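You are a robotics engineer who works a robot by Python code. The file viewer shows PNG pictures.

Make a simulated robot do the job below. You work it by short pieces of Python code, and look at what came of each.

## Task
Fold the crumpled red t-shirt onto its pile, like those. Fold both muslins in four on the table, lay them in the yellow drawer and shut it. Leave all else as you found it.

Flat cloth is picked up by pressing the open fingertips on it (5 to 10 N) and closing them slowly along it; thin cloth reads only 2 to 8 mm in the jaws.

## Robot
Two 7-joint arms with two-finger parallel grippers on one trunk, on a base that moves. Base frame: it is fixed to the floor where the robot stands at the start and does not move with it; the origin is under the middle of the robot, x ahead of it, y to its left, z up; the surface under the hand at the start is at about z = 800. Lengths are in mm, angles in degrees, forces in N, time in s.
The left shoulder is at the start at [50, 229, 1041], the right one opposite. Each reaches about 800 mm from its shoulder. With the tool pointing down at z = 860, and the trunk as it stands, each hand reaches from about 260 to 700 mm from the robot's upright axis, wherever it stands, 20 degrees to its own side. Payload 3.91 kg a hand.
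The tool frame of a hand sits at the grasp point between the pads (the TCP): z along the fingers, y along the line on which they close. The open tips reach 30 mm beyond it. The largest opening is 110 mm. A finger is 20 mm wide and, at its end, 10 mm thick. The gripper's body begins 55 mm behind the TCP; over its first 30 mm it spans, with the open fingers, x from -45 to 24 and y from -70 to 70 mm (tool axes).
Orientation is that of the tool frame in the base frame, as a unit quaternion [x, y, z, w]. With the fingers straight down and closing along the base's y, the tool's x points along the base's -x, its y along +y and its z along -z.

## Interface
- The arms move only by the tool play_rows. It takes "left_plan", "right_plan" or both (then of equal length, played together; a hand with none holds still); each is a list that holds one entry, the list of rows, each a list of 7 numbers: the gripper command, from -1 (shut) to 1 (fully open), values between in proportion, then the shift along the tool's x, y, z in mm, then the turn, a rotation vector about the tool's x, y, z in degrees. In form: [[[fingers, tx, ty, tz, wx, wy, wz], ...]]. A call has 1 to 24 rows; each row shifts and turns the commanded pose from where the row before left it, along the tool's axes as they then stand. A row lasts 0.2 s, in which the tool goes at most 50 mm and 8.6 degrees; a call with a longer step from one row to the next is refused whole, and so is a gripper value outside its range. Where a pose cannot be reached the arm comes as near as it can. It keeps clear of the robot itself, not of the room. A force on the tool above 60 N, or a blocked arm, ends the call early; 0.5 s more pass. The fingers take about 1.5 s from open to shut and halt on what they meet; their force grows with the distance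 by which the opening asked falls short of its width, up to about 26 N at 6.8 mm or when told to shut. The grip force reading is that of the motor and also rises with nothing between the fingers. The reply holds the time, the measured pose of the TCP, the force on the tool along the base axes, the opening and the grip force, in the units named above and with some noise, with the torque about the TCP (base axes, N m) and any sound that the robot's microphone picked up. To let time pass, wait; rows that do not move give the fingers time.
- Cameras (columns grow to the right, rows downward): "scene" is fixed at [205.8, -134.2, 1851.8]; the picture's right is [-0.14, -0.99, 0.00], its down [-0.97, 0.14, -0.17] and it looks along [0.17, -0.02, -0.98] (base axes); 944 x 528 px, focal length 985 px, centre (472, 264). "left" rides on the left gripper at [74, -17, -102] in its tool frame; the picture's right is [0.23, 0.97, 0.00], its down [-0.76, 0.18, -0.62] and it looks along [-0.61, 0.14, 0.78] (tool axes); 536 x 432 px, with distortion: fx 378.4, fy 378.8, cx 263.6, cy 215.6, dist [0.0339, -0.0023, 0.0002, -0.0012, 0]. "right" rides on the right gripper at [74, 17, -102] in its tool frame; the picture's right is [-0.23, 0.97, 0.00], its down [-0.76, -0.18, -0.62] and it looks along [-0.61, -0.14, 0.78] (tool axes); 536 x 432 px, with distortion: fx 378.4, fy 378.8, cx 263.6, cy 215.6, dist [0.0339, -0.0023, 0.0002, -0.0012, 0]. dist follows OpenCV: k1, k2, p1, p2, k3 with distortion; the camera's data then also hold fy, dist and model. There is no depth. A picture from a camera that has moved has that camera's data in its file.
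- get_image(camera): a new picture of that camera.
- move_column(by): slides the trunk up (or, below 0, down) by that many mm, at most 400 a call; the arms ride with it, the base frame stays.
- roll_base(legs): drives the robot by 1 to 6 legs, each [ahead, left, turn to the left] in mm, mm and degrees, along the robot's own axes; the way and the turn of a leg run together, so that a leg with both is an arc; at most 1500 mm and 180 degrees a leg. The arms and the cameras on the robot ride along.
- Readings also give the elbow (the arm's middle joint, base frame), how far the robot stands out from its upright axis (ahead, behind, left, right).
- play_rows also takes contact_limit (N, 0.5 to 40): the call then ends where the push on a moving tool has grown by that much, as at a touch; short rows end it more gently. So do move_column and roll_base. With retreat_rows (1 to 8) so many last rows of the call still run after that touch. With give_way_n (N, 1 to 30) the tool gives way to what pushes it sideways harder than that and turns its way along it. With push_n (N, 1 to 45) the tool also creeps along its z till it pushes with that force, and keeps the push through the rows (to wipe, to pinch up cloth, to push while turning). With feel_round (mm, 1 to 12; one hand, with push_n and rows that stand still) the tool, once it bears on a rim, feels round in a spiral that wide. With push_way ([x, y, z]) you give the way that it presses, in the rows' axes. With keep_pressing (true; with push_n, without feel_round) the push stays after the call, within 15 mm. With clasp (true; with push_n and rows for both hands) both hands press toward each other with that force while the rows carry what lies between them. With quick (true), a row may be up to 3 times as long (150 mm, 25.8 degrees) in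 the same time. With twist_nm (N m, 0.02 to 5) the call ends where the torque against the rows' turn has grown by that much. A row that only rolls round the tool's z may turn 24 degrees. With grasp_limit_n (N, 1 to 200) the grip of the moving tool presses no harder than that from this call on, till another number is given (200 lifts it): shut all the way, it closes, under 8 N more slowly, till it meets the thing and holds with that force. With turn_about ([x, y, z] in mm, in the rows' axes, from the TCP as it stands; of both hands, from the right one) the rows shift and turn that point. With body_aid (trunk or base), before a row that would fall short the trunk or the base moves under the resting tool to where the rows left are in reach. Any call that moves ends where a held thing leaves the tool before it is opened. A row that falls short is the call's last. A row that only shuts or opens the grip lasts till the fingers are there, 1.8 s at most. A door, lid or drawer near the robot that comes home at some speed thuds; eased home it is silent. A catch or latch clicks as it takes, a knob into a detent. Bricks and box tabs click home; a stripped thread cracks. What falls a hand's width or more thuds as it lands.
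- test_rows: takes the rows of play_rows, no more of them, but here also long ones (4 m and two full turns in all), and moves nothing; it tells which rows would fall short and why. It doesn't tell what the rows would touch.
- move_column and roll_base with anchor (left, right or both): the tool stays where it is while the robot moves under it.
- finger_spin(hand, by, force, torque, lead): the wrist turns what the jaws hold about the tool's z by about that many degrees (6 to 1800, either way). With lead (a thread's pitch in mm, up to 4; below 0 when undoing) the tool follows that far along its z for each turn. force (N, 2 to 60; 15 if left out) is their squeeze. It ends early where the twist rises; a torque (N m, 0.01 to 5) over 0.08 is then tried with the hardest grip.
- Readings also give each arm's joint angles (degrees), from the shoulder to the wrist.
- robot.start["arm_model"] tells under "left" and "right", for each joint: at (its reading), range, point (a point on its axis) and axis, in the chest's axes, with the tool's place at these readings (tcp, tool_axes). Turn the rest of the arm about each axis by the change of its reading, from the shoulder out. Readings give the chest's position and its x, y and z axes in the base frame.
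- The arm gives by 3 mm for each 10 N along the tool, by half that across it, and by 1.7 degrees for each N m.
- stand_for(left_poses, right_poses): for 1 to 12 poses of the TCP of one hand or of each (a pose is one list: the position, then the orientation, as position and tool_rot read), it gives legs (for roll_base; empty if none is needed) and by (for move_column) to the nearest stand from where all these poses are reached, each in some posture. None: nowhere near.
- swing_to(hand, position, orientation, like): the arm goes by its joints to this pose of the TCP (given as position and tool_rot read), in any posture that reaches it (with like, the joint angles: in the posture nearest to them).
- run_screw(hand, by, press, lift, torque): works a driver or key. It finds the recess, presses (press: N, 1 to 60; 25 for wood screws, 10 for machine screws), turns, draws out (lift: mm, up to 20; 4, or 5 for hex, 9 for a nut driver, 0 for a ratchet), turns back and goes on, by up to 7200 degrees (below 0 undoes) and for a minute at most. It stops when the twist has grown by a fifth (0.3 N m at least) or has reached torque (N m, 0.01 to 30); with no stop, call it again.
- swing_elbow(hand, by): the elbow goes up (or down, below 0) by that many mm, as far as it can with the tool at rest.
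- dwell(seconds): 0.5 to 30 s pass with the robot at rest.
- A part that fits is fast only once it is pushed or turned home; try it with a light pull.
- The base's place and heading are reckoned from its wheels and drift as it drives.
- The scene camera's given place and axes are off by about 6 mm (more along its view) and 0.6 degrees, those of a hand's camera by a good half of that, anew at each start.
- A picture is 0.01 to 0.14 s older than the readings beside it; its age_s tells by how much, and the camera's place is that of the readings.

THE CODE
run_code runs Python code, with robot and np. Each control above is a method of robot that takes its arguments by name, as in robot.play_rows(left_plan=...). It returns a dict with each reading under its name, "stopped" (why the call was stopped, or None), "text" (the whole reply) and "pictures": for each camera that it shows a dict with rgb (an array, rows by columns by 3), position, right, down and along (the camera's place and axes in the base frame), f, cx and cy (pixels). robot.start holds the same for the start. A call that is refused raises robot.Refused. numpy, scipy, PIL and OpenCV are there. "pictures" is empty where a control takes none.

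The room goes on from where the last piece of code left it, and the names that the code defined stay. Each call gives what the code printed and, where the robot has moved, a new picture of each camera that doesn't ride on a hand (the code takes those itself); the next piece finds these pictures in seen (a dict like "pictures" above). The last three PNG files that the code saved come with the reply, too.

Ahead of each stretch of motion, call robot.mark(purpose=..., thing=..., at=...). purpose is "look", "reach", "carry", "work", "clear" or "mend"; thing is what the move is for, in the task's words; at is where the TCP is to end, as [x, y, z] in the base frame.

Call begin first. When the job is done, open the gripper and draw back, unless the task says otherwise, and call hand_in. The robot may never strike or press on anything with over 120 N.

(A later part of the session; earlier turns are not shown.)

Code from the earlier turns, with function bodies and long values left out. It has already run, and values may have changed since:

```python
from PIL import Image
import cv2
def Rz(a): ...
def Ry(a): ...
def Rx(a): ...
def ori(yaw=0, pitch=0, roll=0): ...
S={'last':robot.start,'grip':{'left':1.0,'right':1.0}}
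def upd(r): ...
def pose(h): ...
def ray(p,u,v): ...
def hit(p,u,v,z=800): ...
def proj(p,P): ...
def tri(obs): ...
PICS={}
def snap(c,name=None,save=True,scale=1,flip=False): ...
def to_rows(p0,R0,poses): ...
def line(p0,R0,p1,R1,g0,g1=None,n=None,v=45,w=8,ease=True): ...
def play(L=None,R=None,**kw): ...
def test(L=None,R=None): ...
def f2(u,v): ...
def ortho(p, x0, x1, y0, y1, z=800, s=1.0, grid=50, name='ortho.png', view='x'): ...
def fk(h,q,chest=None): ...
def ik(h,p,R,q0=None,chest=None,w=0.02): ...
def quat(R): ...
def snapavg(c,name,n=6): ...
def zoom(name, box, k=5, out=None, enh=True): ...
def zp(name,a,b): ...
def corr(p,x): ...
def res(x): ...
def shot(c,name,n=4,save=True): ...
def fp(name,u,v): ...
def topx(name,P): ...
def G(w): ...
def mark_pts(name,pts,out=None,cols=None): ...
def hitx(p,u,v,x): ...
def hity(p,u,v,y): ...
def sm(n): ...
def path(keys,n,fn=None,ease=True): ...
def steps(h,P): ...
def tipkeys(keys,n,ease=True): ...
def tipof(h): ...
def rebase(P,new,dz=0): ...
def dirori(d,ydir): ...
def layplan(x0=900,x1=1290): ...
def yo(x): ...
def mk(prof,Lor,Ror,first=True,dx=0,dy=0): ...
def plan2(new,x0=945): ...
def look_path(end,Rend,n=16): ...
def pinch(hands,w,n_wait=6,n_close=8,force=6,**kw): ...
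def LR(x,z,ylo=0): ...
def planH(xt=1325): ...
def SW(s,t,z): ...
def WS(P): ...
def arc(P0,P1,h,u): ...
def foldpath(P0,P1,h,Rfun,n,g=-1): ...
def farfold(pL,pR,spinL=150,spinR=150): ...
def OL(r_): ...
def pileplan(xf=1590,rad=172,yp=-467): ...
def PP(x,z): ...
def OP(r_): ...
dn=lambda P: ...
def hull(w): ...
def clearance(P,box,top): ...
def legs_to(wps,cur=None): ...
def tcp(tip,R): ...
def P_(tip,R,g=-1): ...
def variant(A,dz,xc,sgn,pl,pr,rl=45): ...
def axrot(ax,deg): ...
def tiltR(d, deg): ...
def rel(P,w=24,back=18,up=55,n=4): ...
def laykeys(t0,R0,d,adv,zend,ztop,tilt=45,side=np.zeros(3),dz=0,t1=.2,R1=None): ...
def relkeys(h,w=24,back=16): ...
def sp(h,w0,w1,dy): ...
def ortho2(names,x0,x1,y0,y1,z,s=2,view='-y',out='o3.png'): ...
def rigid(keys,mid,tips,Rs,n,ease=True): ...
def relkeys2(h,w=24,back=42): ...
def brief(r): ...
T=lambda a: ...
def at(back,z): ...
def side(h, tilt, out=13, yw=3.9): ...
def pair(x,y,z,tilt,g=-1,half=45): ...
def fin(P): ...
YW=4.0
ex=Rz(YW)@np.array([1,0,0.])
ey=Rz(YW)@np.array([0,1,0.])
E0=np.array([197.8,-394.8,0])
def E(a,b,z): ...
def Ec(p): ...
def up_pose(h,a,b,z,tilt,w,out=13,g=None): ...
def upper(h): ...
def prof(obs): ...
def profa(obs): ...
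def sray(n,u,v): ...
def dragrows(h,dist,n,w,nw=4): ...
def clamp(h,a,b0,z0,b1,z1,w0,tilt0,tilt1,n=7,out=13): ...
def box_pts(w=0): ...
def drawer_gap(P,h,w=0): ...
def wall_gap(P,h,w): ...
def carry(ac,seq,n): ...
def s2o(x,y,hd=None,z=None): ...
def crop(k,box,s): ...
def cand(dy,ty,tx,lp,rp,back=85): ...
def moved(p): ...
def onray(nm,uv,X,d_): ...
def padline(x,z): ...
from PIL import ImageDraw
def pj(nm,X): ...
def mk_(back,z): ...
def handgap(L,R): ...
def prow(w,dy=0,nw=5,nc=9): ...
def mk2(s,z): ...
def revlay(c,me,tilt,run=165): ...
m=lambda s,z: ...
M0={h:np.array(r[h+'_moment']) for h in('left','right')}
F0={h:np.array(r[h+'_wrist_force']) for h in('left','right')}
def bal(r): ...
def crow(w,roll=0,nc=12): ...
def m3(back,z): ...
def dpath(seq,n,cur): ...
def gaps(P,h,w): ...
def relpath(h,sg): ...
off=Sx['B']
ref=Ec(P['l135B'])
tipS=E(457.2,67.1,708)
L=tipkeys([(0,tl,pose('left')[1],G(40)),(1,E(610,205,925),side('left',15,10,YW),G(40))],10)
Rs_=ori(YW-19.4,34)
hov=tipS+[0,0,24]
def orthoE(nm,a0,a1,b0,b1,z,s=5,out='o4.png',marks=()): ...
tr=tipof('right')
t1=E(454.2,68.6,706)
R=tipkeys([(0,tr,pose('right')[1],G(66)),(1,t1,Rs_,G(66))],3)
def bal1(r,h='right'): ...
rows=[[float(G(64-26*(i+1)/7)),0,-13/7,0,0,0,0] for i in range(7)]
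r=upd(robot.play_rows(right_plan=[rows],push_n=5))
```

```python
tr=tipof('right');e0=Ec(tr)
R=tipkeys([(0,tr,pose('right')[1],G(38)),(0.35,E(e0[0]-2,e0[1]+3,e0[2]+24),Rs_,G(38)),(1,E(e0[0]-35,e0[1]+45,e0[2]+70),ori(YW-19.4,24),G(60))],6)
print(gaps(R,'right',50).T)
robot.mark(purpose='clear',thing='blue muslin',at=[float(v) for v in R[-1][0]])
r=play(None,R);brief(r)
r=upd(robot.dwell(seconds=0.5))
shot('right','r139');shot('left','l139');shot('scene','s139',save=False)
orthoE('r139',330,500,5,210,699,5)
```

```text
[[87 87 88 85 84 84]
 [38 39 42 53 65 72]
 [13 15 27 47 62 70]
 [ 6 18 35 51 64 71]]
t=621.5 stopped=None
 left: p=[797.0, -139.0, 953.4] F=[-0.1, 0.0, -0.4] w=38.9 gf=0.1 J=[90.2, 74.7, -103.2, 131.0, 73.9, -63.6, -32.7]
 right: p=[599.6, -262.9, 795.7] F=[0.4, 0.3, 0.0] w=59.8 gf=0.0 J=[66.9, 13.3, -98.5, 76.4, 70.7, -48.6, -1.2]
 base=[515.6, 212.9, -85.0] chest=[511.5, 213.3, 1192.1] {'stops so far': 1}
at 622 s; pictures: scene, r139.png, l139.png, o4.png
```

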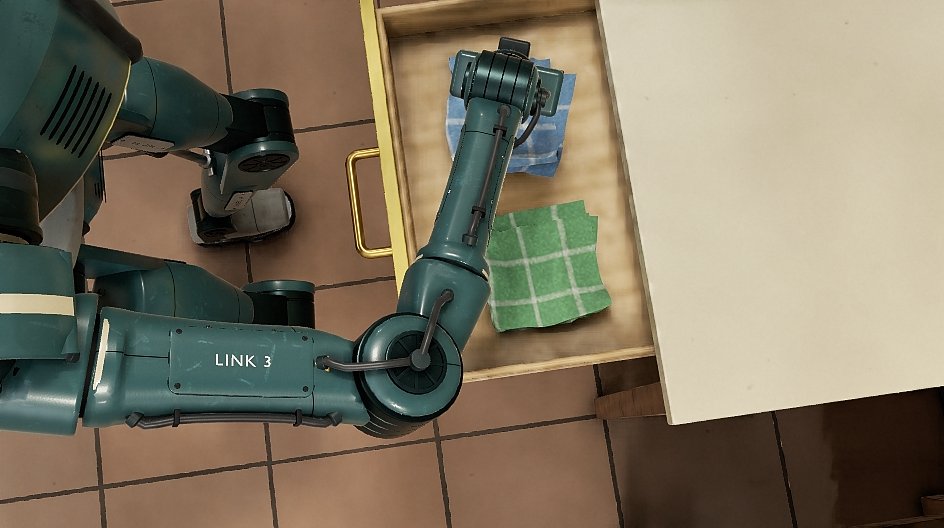

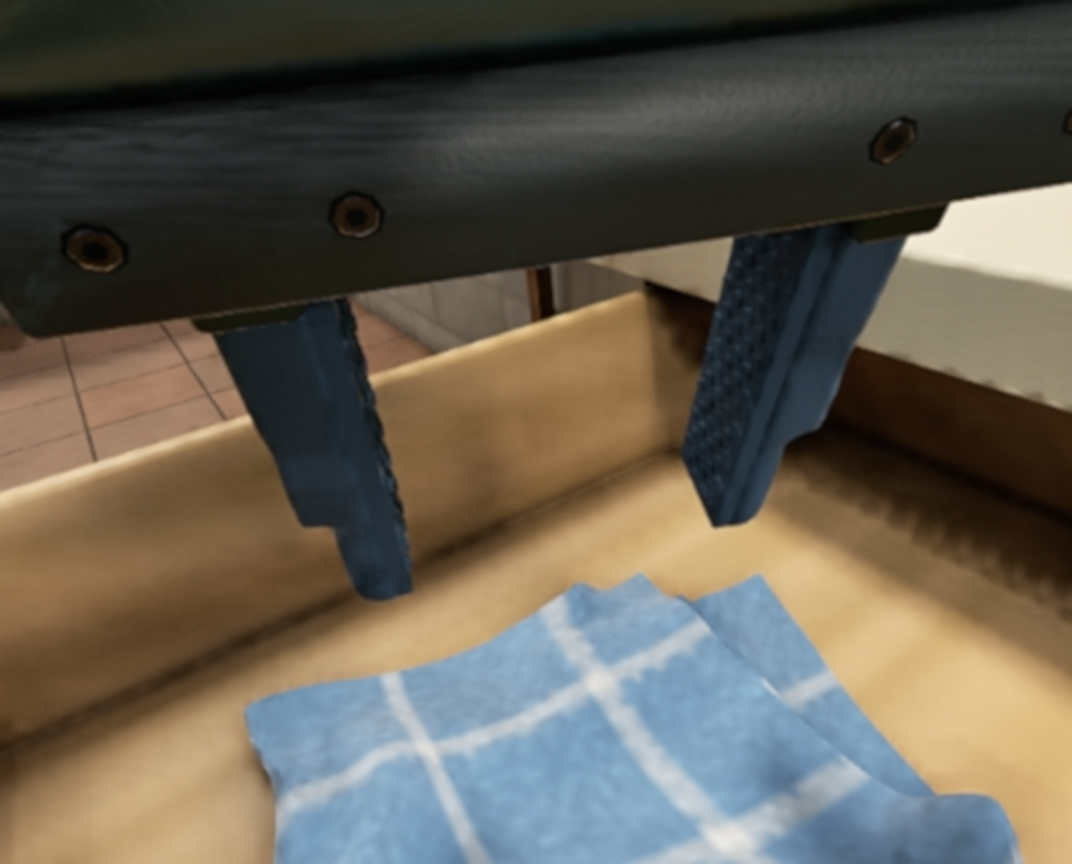

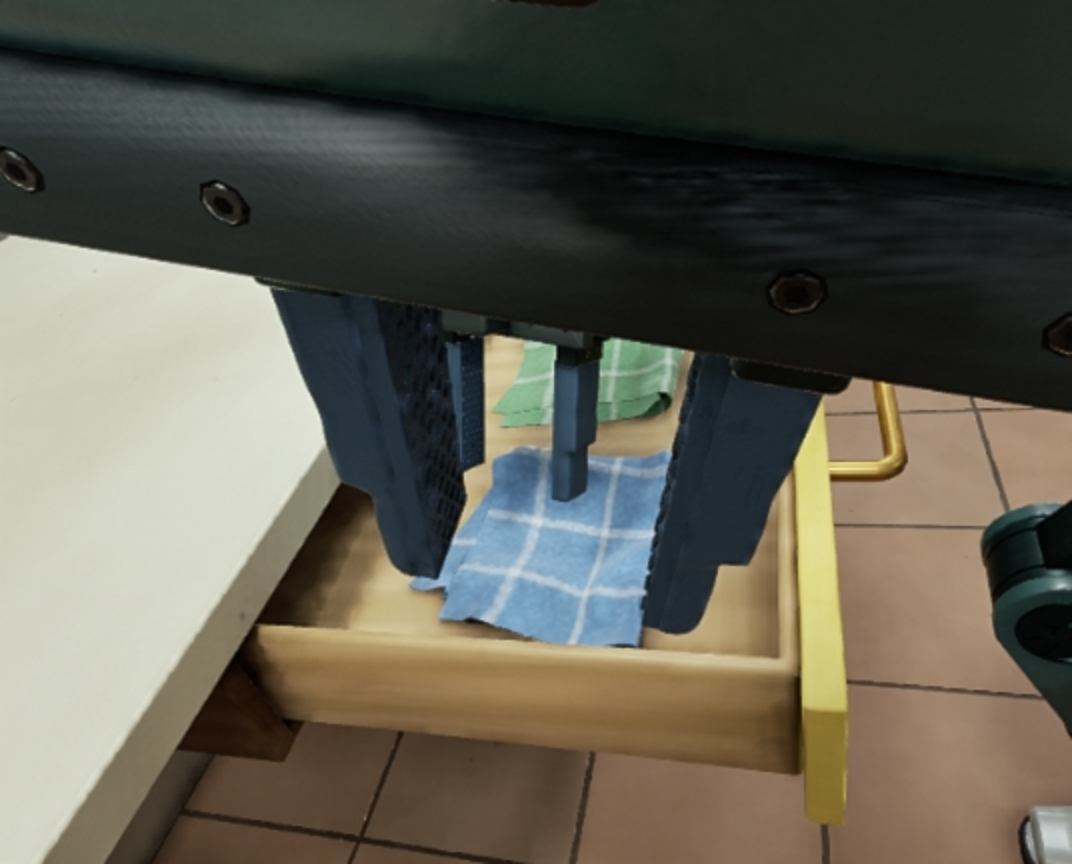

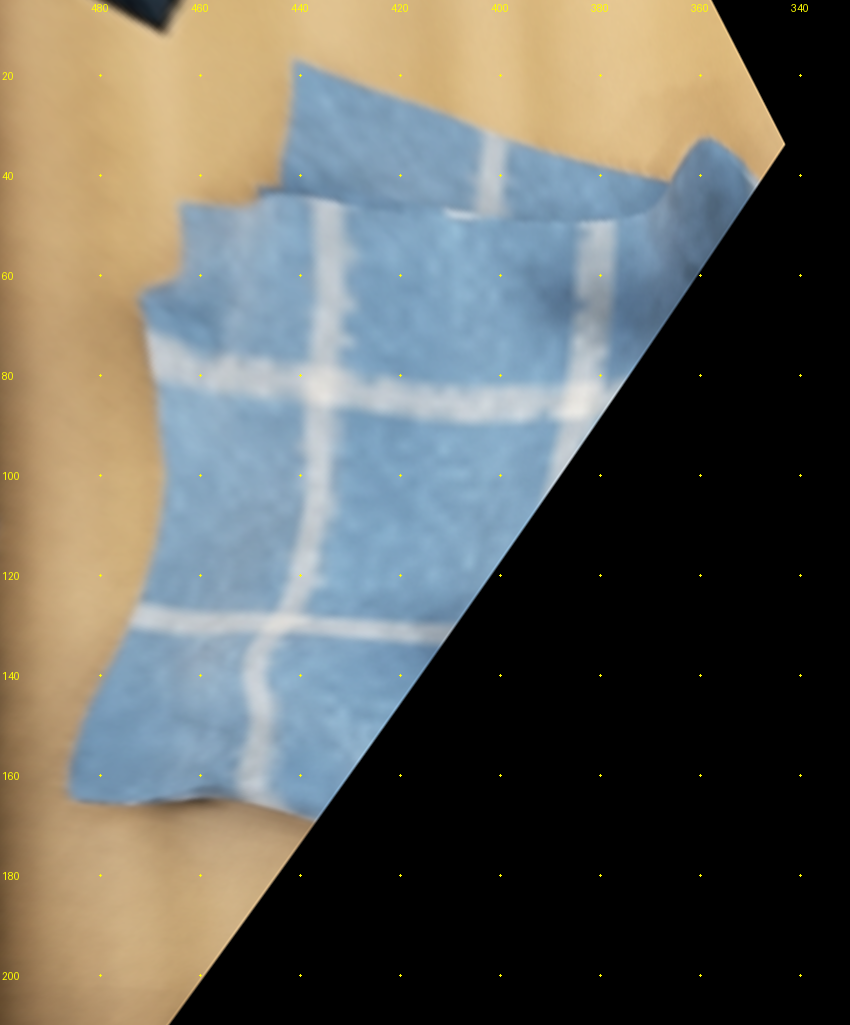

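```python
sp_=PICS['s139']
def s2ab(u_,v_,z_): return (hit(sp_,u_,v_,z=z_)-off)[:2]+ref[:2]
for lab,uv,z_ in [('bar1',(350,165),720),('bar2',(360,245),720),('leg+',(372,152),720),('leg-',(385,252),720),('panel out',(371,100),772),('panel out',(410,395),772),('edge',(612,90),799),('edge',(668,420),799)]:
    print(lab,np.round(s2ab(*uv,z_)))
for z_ in(705,720,735): print(z_,np.round(Ec(hit(*fp('l139',897,460),z=z_))),np.round(Ec(hit(*fp('l139',884,390),z=z_))),np.round(Ec(hit(*fp('l139',832,470),z=z_))),np.round(Ec(hit(*fp('r135',100,790),z=z_))),np.round(Ec(hit(*fp('l135',990,592),z=z_))))
print(Ec(tri([fp('l139',832,470),fp('l135',988,592),fp('r135',100,790)])[0]))
Image.fromarray(robot.start['pictures']['scene']['rgb']).save('z.png')
tr=tipof('right')
for nm_,Rp,Re_ in [('side',side('right',0,10,YW),side('right',18,10,YW)),('fwd',ori(YW-90,0),ori(YW-90,20))]:
    Rt=[P_(E(330,230,830),pose('right')[1],-1),P_(E(300,325,800),Rp,-1),P_(E(300,325,708),Rp,-1),P_(E(300,180,708),Rp,-1),P_(E(300,45,708),Re_,-1)]
    print(nm_,test(None,Rt))
```

```text
bar1 [360. 310.]
bar2 [262. 310.]
leg+ [372. 282.]
leg- [249. 282.]
panel out [417. 273.]
panel out [ 78. 272.]
edge [381.   2.]
edge [12.  4.]
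705 [335. 307. 705.] [266. 306. 705.] [344. 271. 705.] [379. 269. 705.] [352. 278. 705.]
720 [352. 304. 720.] [286. 303. 720.] [361. 270. 720.] [369. 266. 720.] [363. 275. 720.]
735 [369. 302. 735.] [306. 301. 735.] [377. 269. 735.] [359. 263. 735.] [374. 271. 735.]
[366.621 269.289 724.91 ]
side every row is in reach
fwd every row is in reach
at 622 s; pictures: scene, z.png
```

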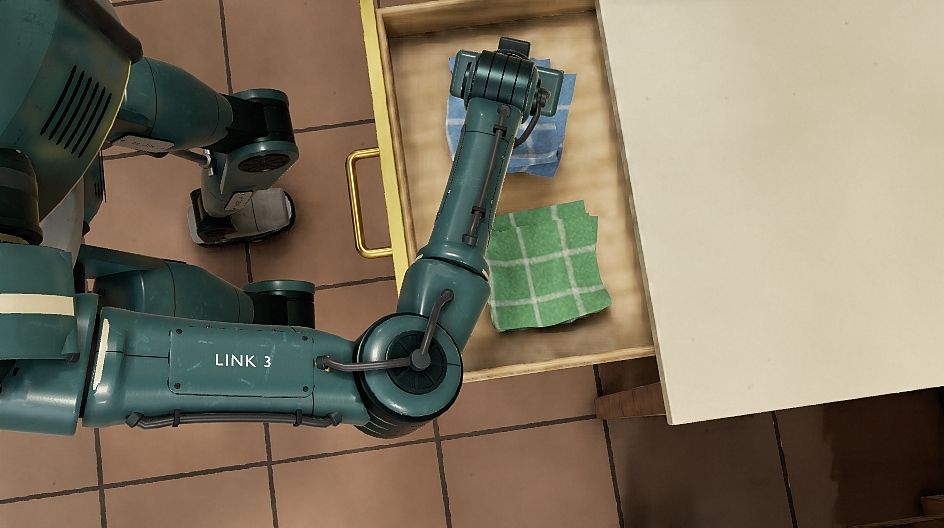

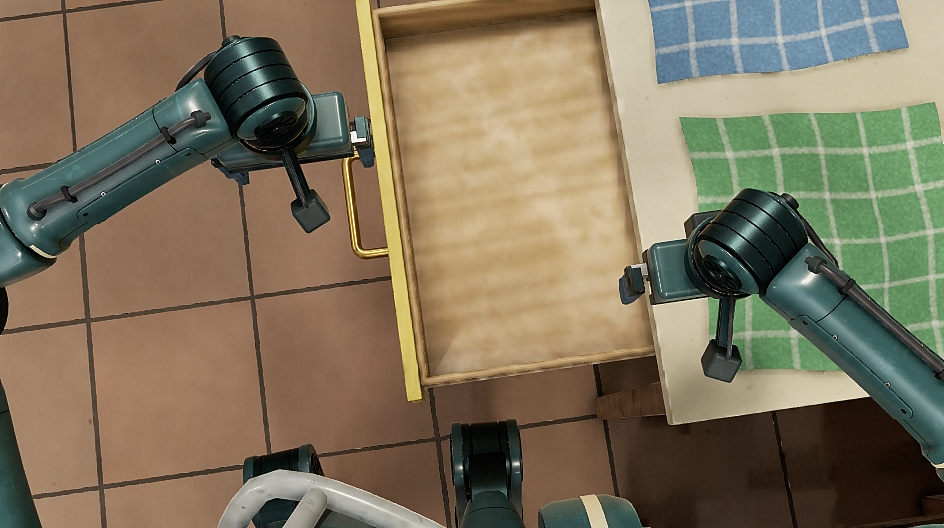

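```python
Rp=side('right',0,8,YW)
R=tipkeys([(0,tr,pose('right')[1],G(60)),(0.35,E(385,190,812),ori(YW-10,16),G(30)),(0.72,E(325,305,806),Rp,-1),(1,E(307,334,752),Rp,-1)],11)
print(steps('right',R),test(None,R))
print([round(np.min([np.hypot(max(0,abs(Ec(p+Rr@q)[1]-247)-18),max(0,(p+Rr@q)[2]-774)) for q in box_pts((g+1)*55)])) for p,Rr,g in R])
robot.mark(purpose='reach',thing='yellow drawer (handle)',at=[float(v) for v in E(307,326,740)])
r=play(None,R);brief(r)
shot('right','r140');shot('left','l140');shot('scene','s140',save=False)
Image.fromarray(PICS['s140']['rgb']).crop((400,0,680,350)).resize((840,1050),Image.BICUBIC).save('z.png')
```

```text
(np.float64(42.4), np.float64(3.8)) every row is in reach
[77, 64, 49, 38, 35, 34, 36, 46, 52, 55, 55]
t=624.6 stopped=None
 left: p=[797.0, -139.1, 953.3] F=[-0.1, -0.1, -0.1] w=38.9 gf=0.1 J=[90.2, 74.7, -103.2, 131.0, 73.9, -63.6, -32.7]
 right: p=[475.1, -40.6, 780.4] F=[0.2, 0.2, 0.3] w=0.0 gf=21.0 J=[65.8, 29.0, -115.4, 121.8, 48.1, -65.2, 15.7]
 base=[515.6, 212.9, -85.0] chest=[511.7, 213.2, 1192.1] {'stops so far': 1}
at 625 s; pictures: scene, r140.png, l140.png, z.png
```

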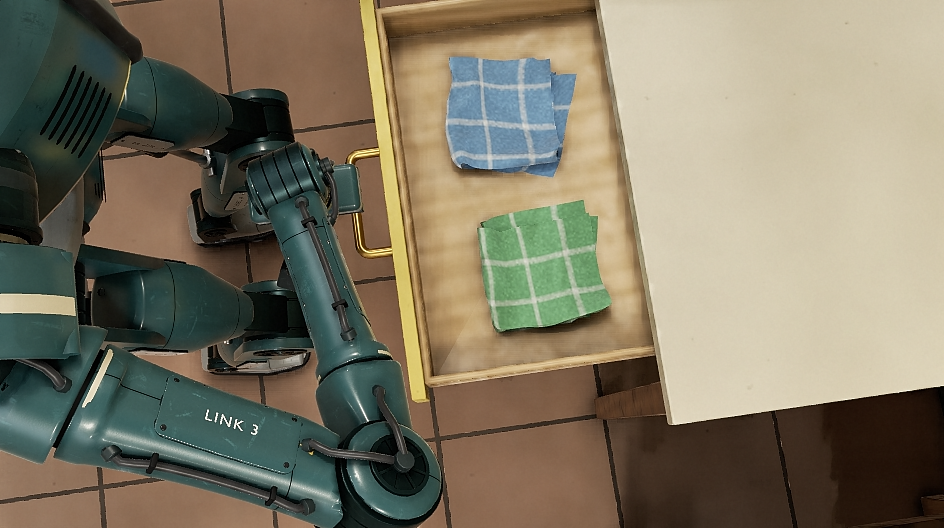

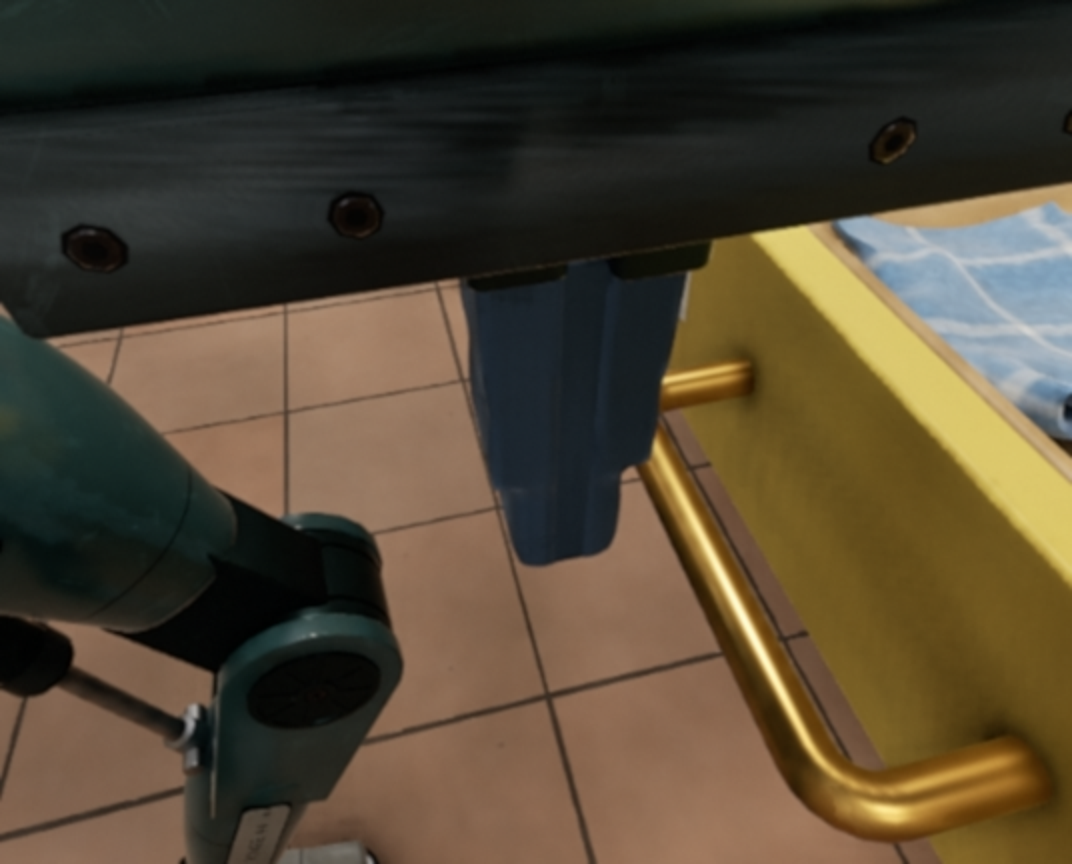

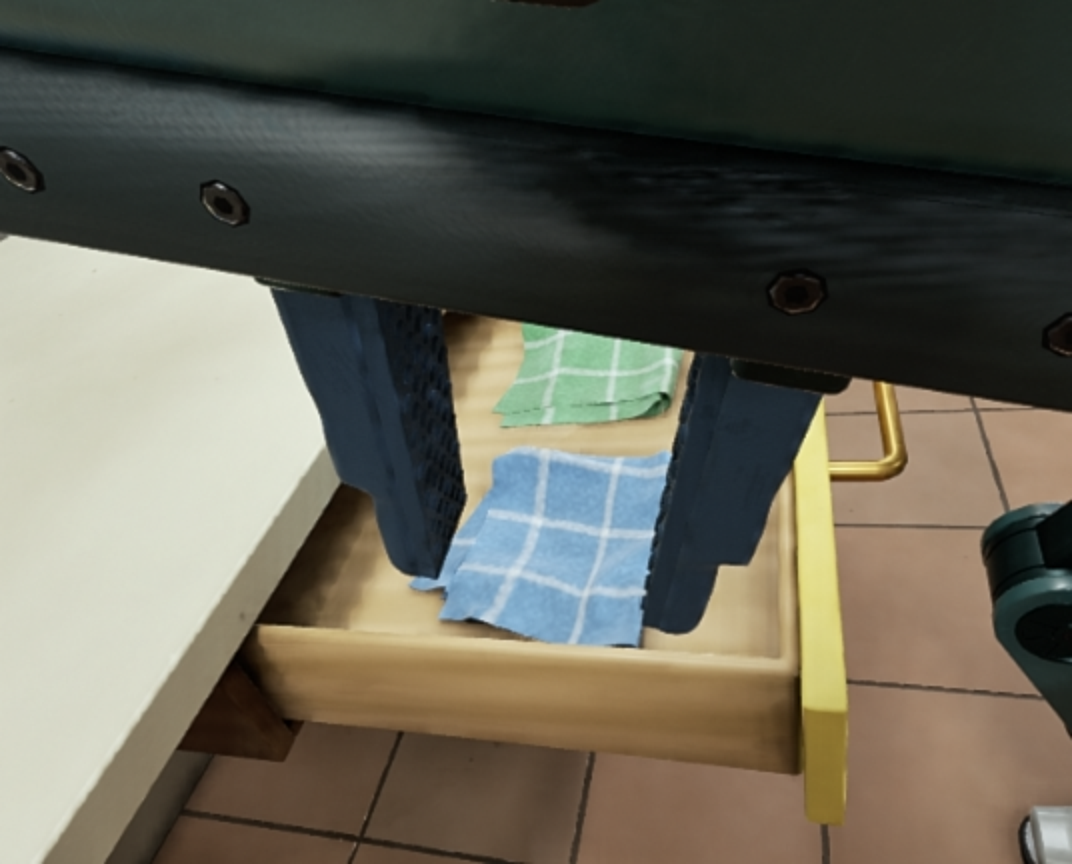

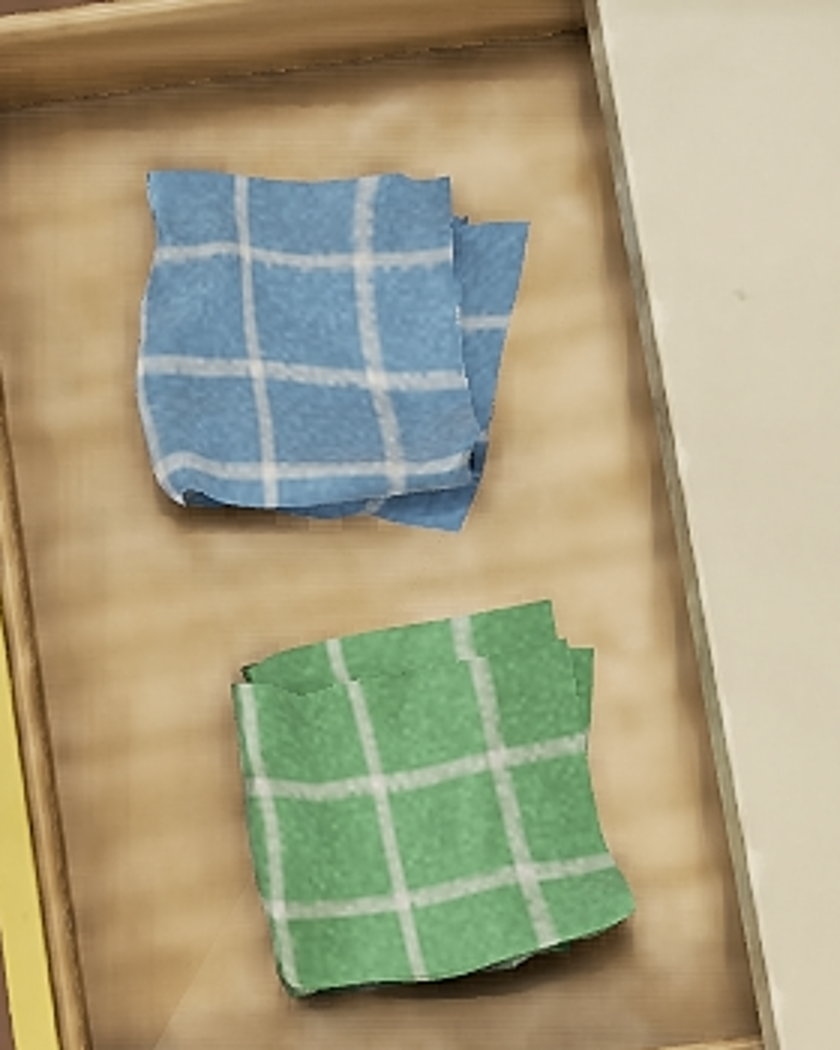

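```python
print(Ec(tri([fp('r140',745,378),fp('r135',100,790)])[0]))
for z_ in (715,725,735):
    print(z_,[np.round(Ec(hit(*fp('r140',*uv),z=z_))[:2]) for uv in [(668,470),(800,750),(745,378),(1030,775)]])
print([np.round(Ec(hit(*fp('r140',*uv),z=772))[:2]) for uv in [(760,238),(1070,590)]])
print([np.round(Ec(hit(*fp('r139',*uv),z=799))[:2]) for uv in [(910,255),(1070,283)]],[np.round(Ec(hit(*fp('r135',*uv),z=799))[:2]) for uv in [(800,360),(1070,645)]])
```

```text
[363.194 264.201 727.613]
715 [array([344., 293.]), array([264., 293.]), array([376., 256.]), array([250., 252.])]
725 [array([335., 297.]), array([261., 297.]), array([365., 263.]), array([248., 259.])]
735 [array([327., 301.]), array([257., 301.]), array([354., 269.]), array([245., 265.])]
[array([364., 267.]), array([257., 266.])]
[array([420.,  -3.]), array([386.,  -5.])] [array([525.,  -1.]), array([346.,  14.])]
at 625 s; pictures: none, as the robot has not moved
```

```python
tr=tipof('right')
R=tipkeys([(0,tr,pose('right')[1],-1),(1,E(306,322,712),Rp,-1)],3)
robot.mark(purpose='work',thing='yellow drawer (push shut)',at=[float(v) for v in E(306,55,741)])
r=play(None,R);F00=np.array(r['right_wrist_force'])
R=[P_(E(306,322-5*(i+1),712),Rp,-1) for i in range(5)]
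r=play(None,R,contact_limit=25);brief(r);print(Ec(tipof('right')),np.array(r['right_wrist_force'])-F00)
shot('right','r141')
```

```text
t=627.1 stopped=None
 left: p=[797.0, -138.4, 953.2] F=[0.0, 0.1, -0.2] w=38.9 gf=0.1 J=[90.1, 74.7, -103.2, 130.9, 73.8, -63.5, -32.7]
 right: p=[478.0, -70.8, 742.2] F=[-0.2, 11.8, 1.3] w=0.0 gf=20.6 J=[64.5, 27.3, -116.3, 110.8, 52.1, -58.1, 8.2]
 base=[515.6, 213.0, -85.0] chest=[511.7, 214.0, 1192.4] {'stops so far': 1}
[306.329 304.241 712.503] [-0.4 11.8  1.2]
at 627 s; pictures: scene, r141.png
```

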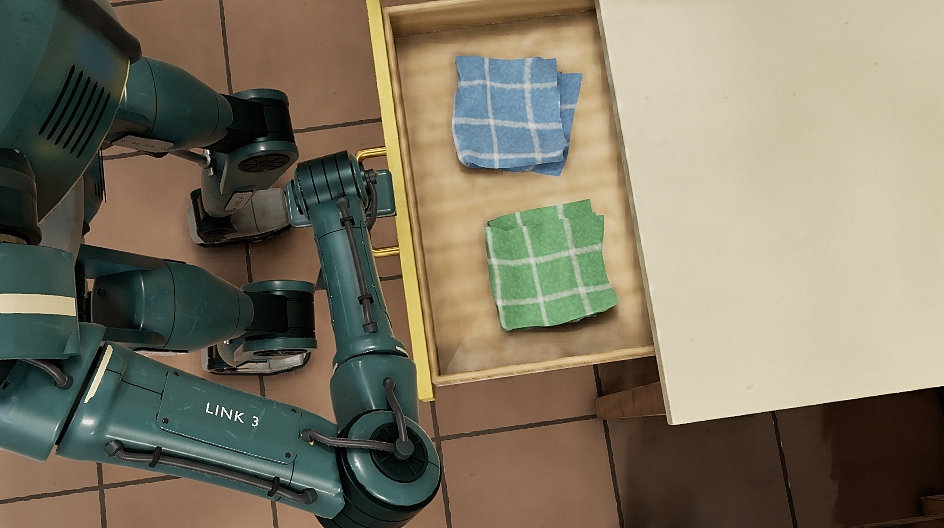

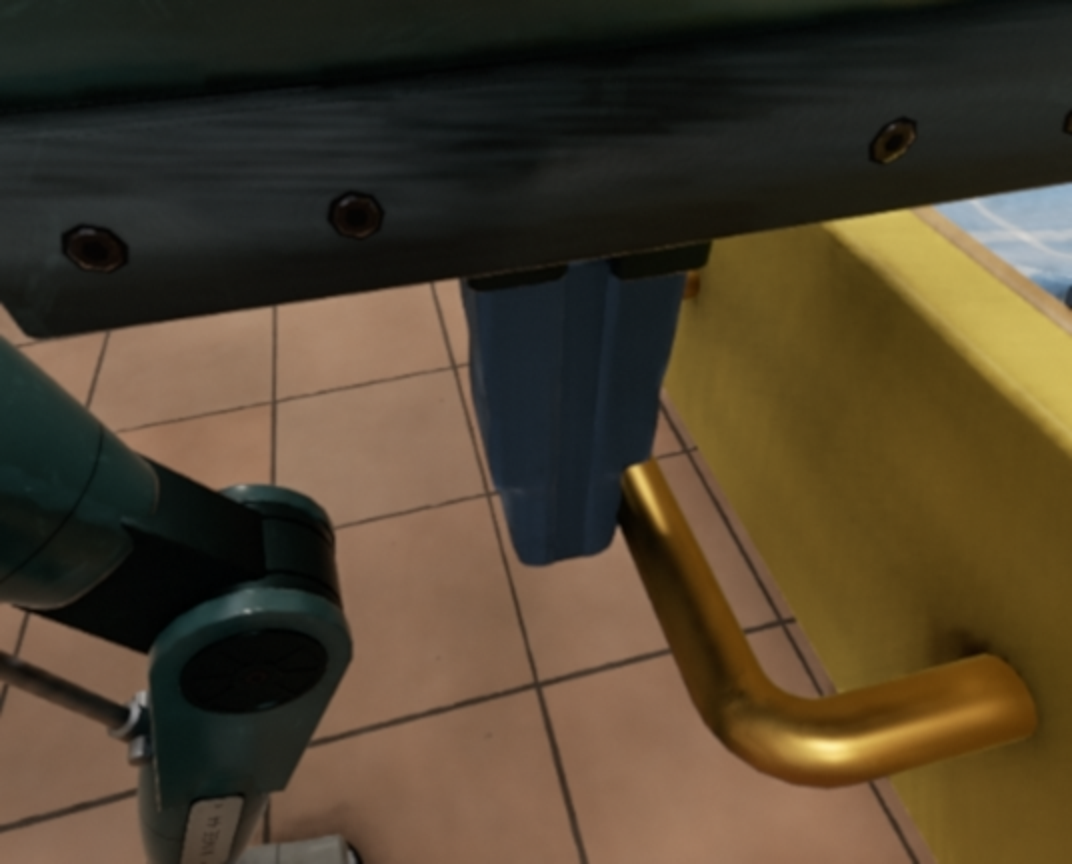

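```python
tr=tipof('right');Re_=side('right',16,8,YW)
R=tipkeys([(0,tr,pose('right')[1],-1),(1,E(306,92,711),Re_,-1)],15)
R2=[P_(E(306,92-5*(i+1),711),Re_,-1) for i in range(14)]
print(test(None,R[2::3]+R2),gaps(R2[-1:],'right',0))
r=play(None,R);brief(r);print(Ec(tipof('right')),np.array(r['right_wrist_force'])-F00)
shot('right','r142')
```

```text
every row is in reach [[119 177   6  12]]
t=630.5 stopped=None
 left: p=[797.3, -138.9, 953.3] F=[-0.1, 0.0, -0.2] w=38.9 gf=0.1 J=[90.3, 74.7, -103.1, 131.0, 74.1, -63.7, -32.8]
 right: p=[495.2, -273.1, 740.0] F=[7.0, 12.9, -4.5] w=0.0 gf=20.0 J=[69.8, 20.3, -112.8, 81.3, 57.0, -46.5, -10.6]
 base=[515.6, 212.9, -85.0] chest=[512.3, 213.7, 1190.9] {'stops so far': 1}
[309.655  92.663 711.436] [ 6.8 12.9 -4.6]
at 631 s; pictures: scene, r142.png
```

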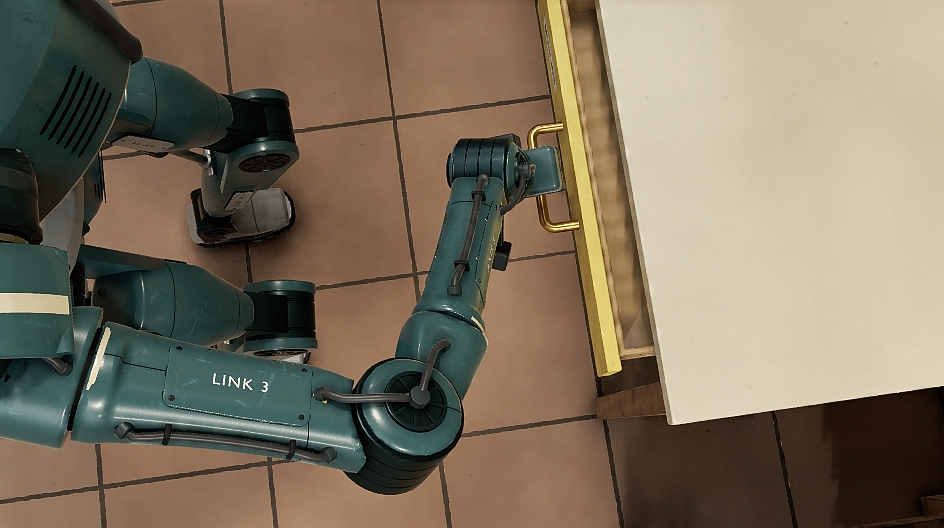

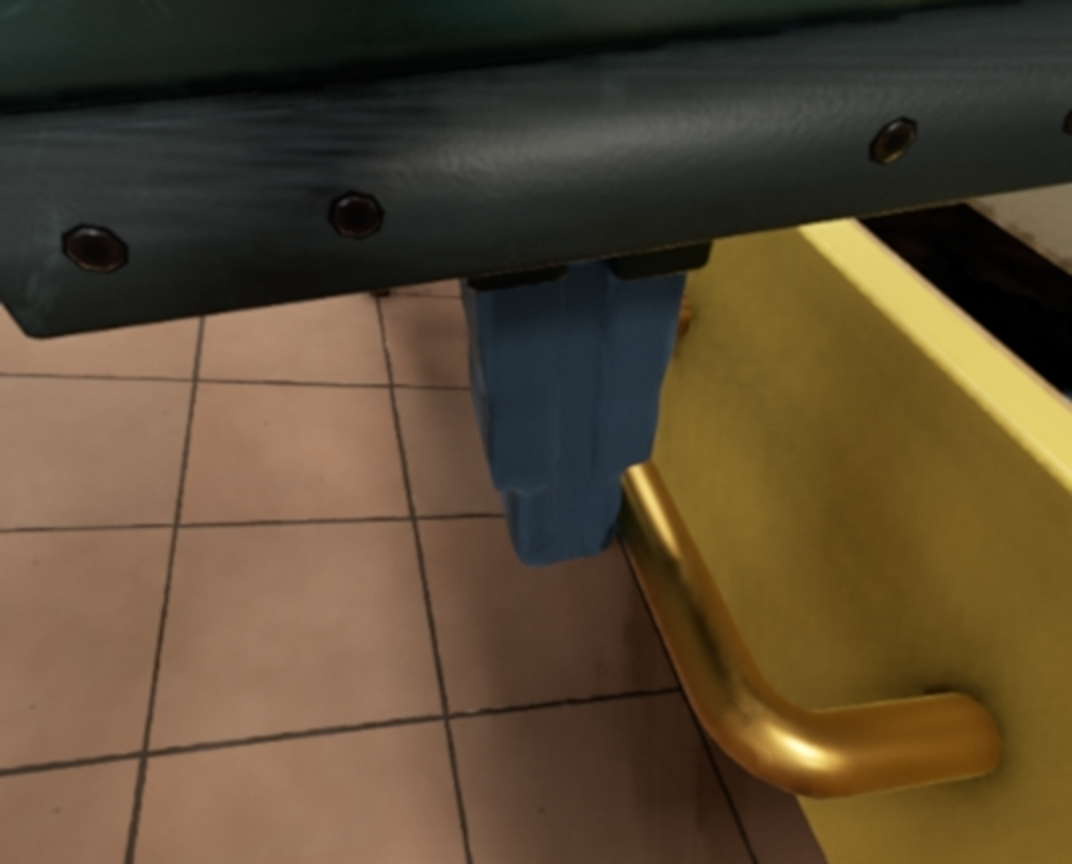

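```python
tr=tipof('right');e0=Ec(tr);Rn=pose('right')[1]
R2=[P_(E(e0[0]+0.03*5*(i+1)+1,e0[1]-5*(i+1),711),side('right',16+min(i+1,10)*0.6,8,YW),-1) for i in range(15)]
print(gaps(R2[-1:],'right',0))
r=play(None,R2,contact_limit=10);brief(r);print(Ec(tipof('right')),np.array(r['right_wrist_force'])-F00)
print([l for l in r['text'].split('\n') if 'sound' in l or 'heard' in l or 'click' in l or 'thud' in l])
shot('right','r143');shot('left','l143')
```

```text
[[110 169   9  11]]
t=633.2 stopped=stopped in row 11 (right hand): the force on the tool changed by as much as was asked; the commanded pose now lies on the row's line, as far along as the tool got
 left: p=[796.9, -139.3, 953.1] F=[-0.1, 0.3, 0.0] w=38.9 gf=0.1 J=[90.3, 74.7, -103.1, 131.0, 74.0, -63.7, -32.7]
 right: p=[498.3, -311.4, 738.1] F=[-0.7, 1.2, 0.1] w=0.0 gf=21.0 J=[68.7, 17.8, -111.7, 74.4, 52.9, -44.3, -11.4]
 base=[515.5, 212.7, -85.0] chest=[511.8, 213.1, 1191.1] {'heard': 'thud', 'stops so far': 1, 'stopped in row 11 (right hand)': "the force on the tool changed by as much as was asked; the commanded pose now lies on the row's line, as far along as the tool got"}
[309.776  51.556 710.38 ] [-0.9  1.2  0. ]
['heard: thud']
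at 633 s; pictures: scene, r143.png, l143.png
```

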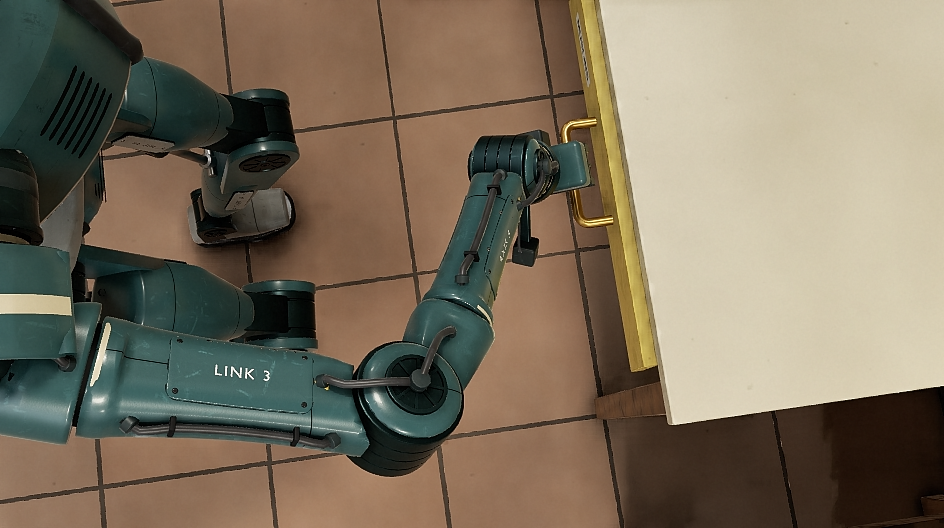

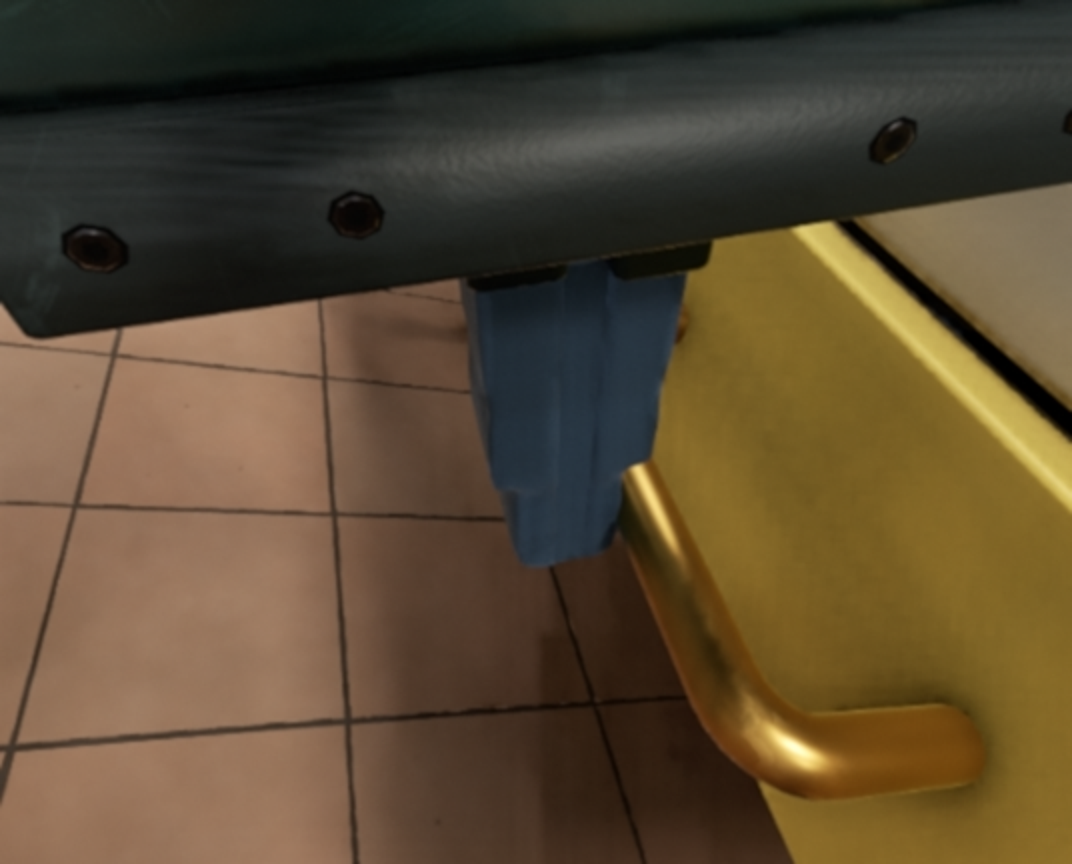

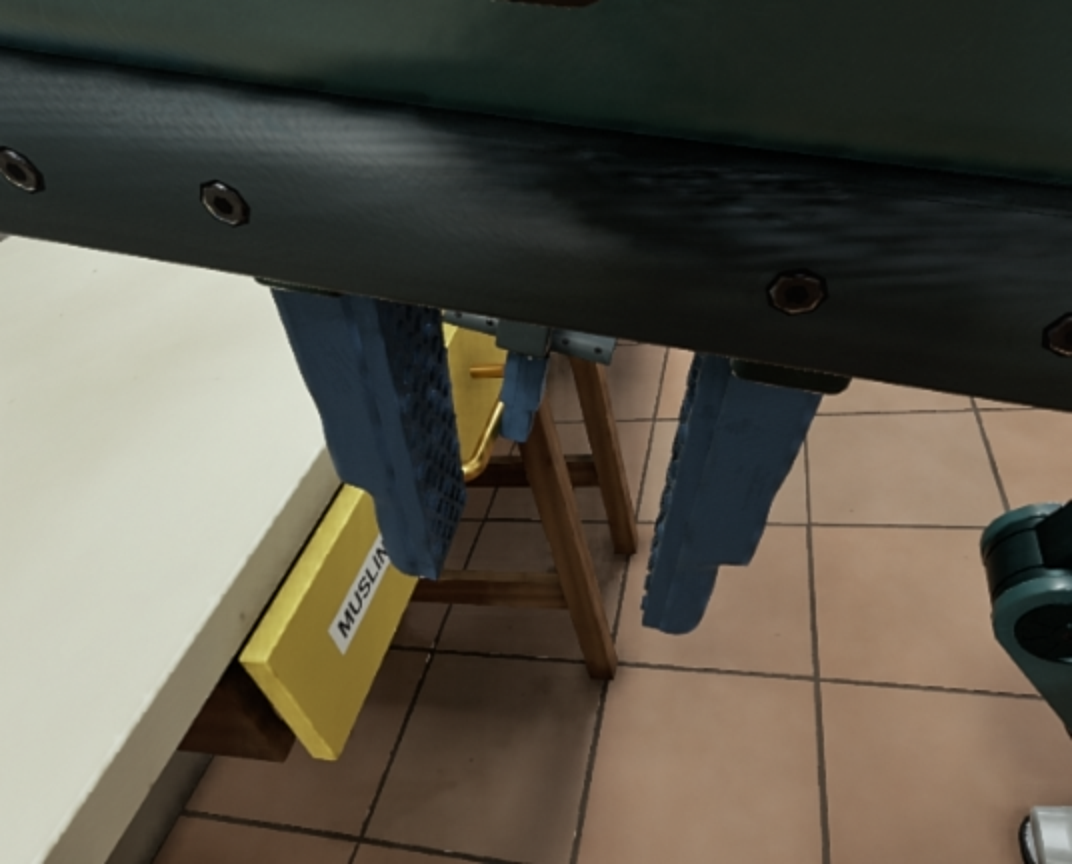

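```python
tr=tipof('right');Rn=pose('right')[1];before=PICS['l143']['rgb'].astype(float);s_before=seen['scene']['rgb'].astype(float)
R=[P_(tr-ey*2*(i+1),Rn,-1) for i in range(6)]
r=play(None,R,contact_limit=19);brief(r);print(Ec(tipof('right')),np.array(r['right_wrist_force'])-F00)
shot('left','l144',save=False);shot('scene','s144',save=False)
a_=Image.fromarray(PICS['l143']['rgb']).rotate(180).crop((90,220,230,400)).resize((560,720),Image.BICUBIC)
b_=Image.fromarray(PICS['l144']['rgb']).rotate(180).crop((90,220,230,400)).resize((560,720),Image.BICUBIC)
W_=Image.new('RGB',(1120,720));W_.paste(a_,(0,0));W_.paste(b_,(560,0));W_.save('z.png')
def yel_edge(rgb,v):
    row=rgb[v-3:v+4].mean(0);m=(row[:,0]>150)&(row[:,2]<110)&(row[:,1]>125);i=np.where(m[560:680])[0];return (i.min()+560,i.max()+560)
print([yel_edge(s_before,v) for v in(280,320,350)],[yel_edge(PICS['s144']['rgb'].astype(float),v) for v in(280,320,350)])
```

```text
t=634.9 stopped=stopped in row 6 (right hand): the force on the tool changed by as much as was asked; the commanded pose now lies on the row's line, as far along as the tool got
 left: p=[797.0, -139.1, 953.3] F=[0.2, 0.3, -0.2] w=38.9 gf=0.0 J=[90.3, 74.7, -103.1, 131.0, 74.1, -63.7, -32.8]
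 right: p=[498.4, -311.7, 737.7] F=[-0.1, 3.0, -0.1] w=0.0 gf=20.4 J=[68.6, 17.6, -111.4, 74.0, 53.6, -44.6, -12.3]
 base=[515.6, 212.8, -85.0] chest=[511.9, 213.1, 1191.0] {'stops so far': 1, 'stopped in row 6 (right hand)': "the force on the tool changed by as much as was asked; the commanded pose now lies on the row's line, as far along as the tool got"}
[309.757  51.419 709.901] [-0.3  3.  -0.2]
[(np.int64(630), np.int64(646)), (np.int64(623), np.int64(650)), (np.int64(628), np.int64(656))] [(np.int64(630), np.int64(646)), (np.int64(623), np.int64(650)), (np.int64(628), np.int64(656))]
at 635 s; pictures: scene, z.png
```

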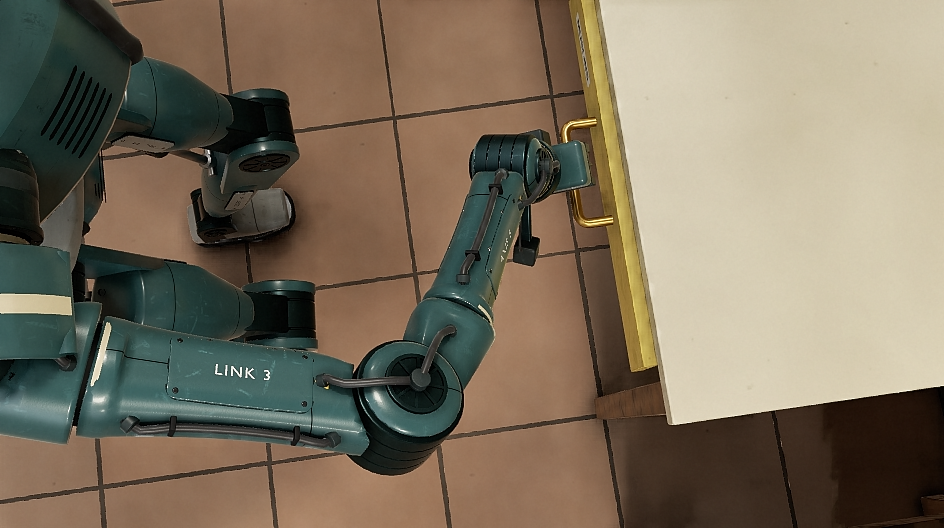

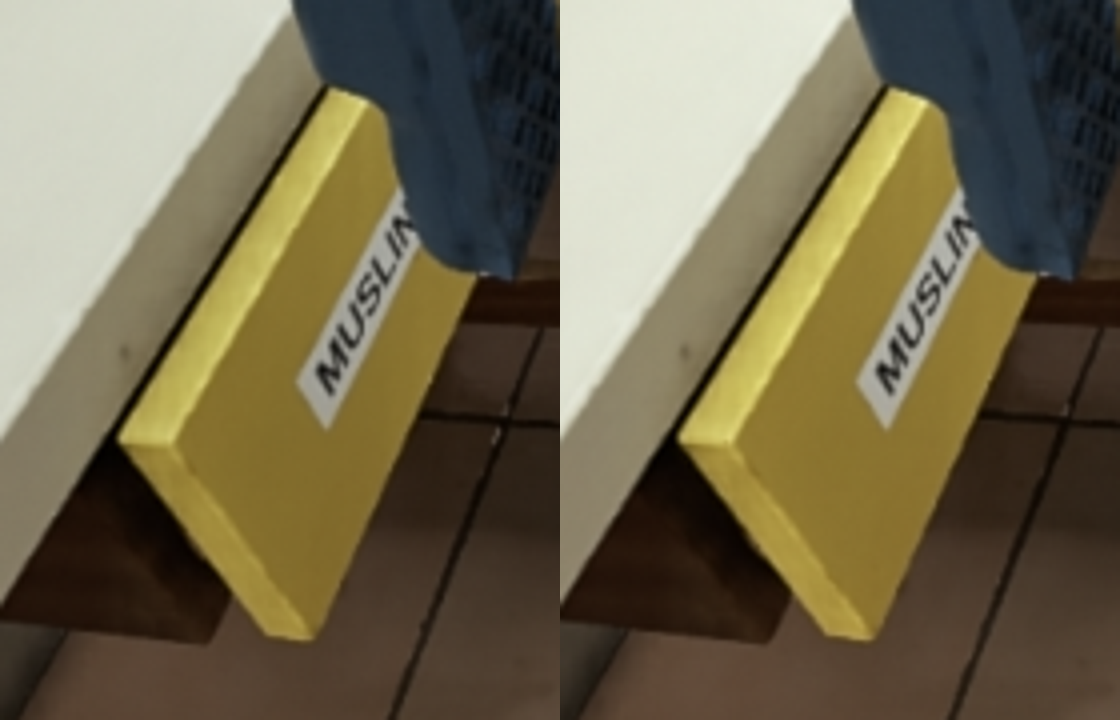

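```python
tr=tipof('right');Rn=pose('right')[1];e0=Ec(tr)
R=tipkeys([(0,tr,Rn,-1),(0.3,E(e0[0]-5,e0[1]+62,e0[2]+22),Rn,-1),(0.6,E(255,165,815),side('right',14,20,YW),G(50)),(1,E(175,205,925),side('right',8,30,YW),1)],12)
pl_=pose('left');L=[(pl_[0],pl_[1],float(np.interp(i,[0,11],[G(39),1]))) for i in range(12)]
print(test(L,R),steps('right',R))
robot.mark(purpose='clear',thing='yellow drawer',at=[float(v) for v in R[-1][0]])
r=play(L,R);brief(r)
shot('right','r145');shot('left','l145')
```

```text
every row is in reach (np.float64(39.7), np.float64(4.5))
t=637.9 stopped=None
 left: p=[797.1, -139.4, 953.0] F=[0.0, 0.2, -0.1] w=110.0 gf=0.0 J=[90.2, 74.8, -103.0, 130.9, 74.2, -63.5, -33.0]
 right: p=[342.5, -174.7, 950.1] F=[0.6, 0.1, -0.1] w=109.8 gf=0.0 J=[89.9, 73.5, -106.5, 125.9, 94.7, -48.2, -44.5]
 base=[515.6, 212.9, -85.0] chest=[511.9, 213.1, 1191.1] {'stops so far': 1}
at 638 s; pictures: scene, r145.png, l145.png
```

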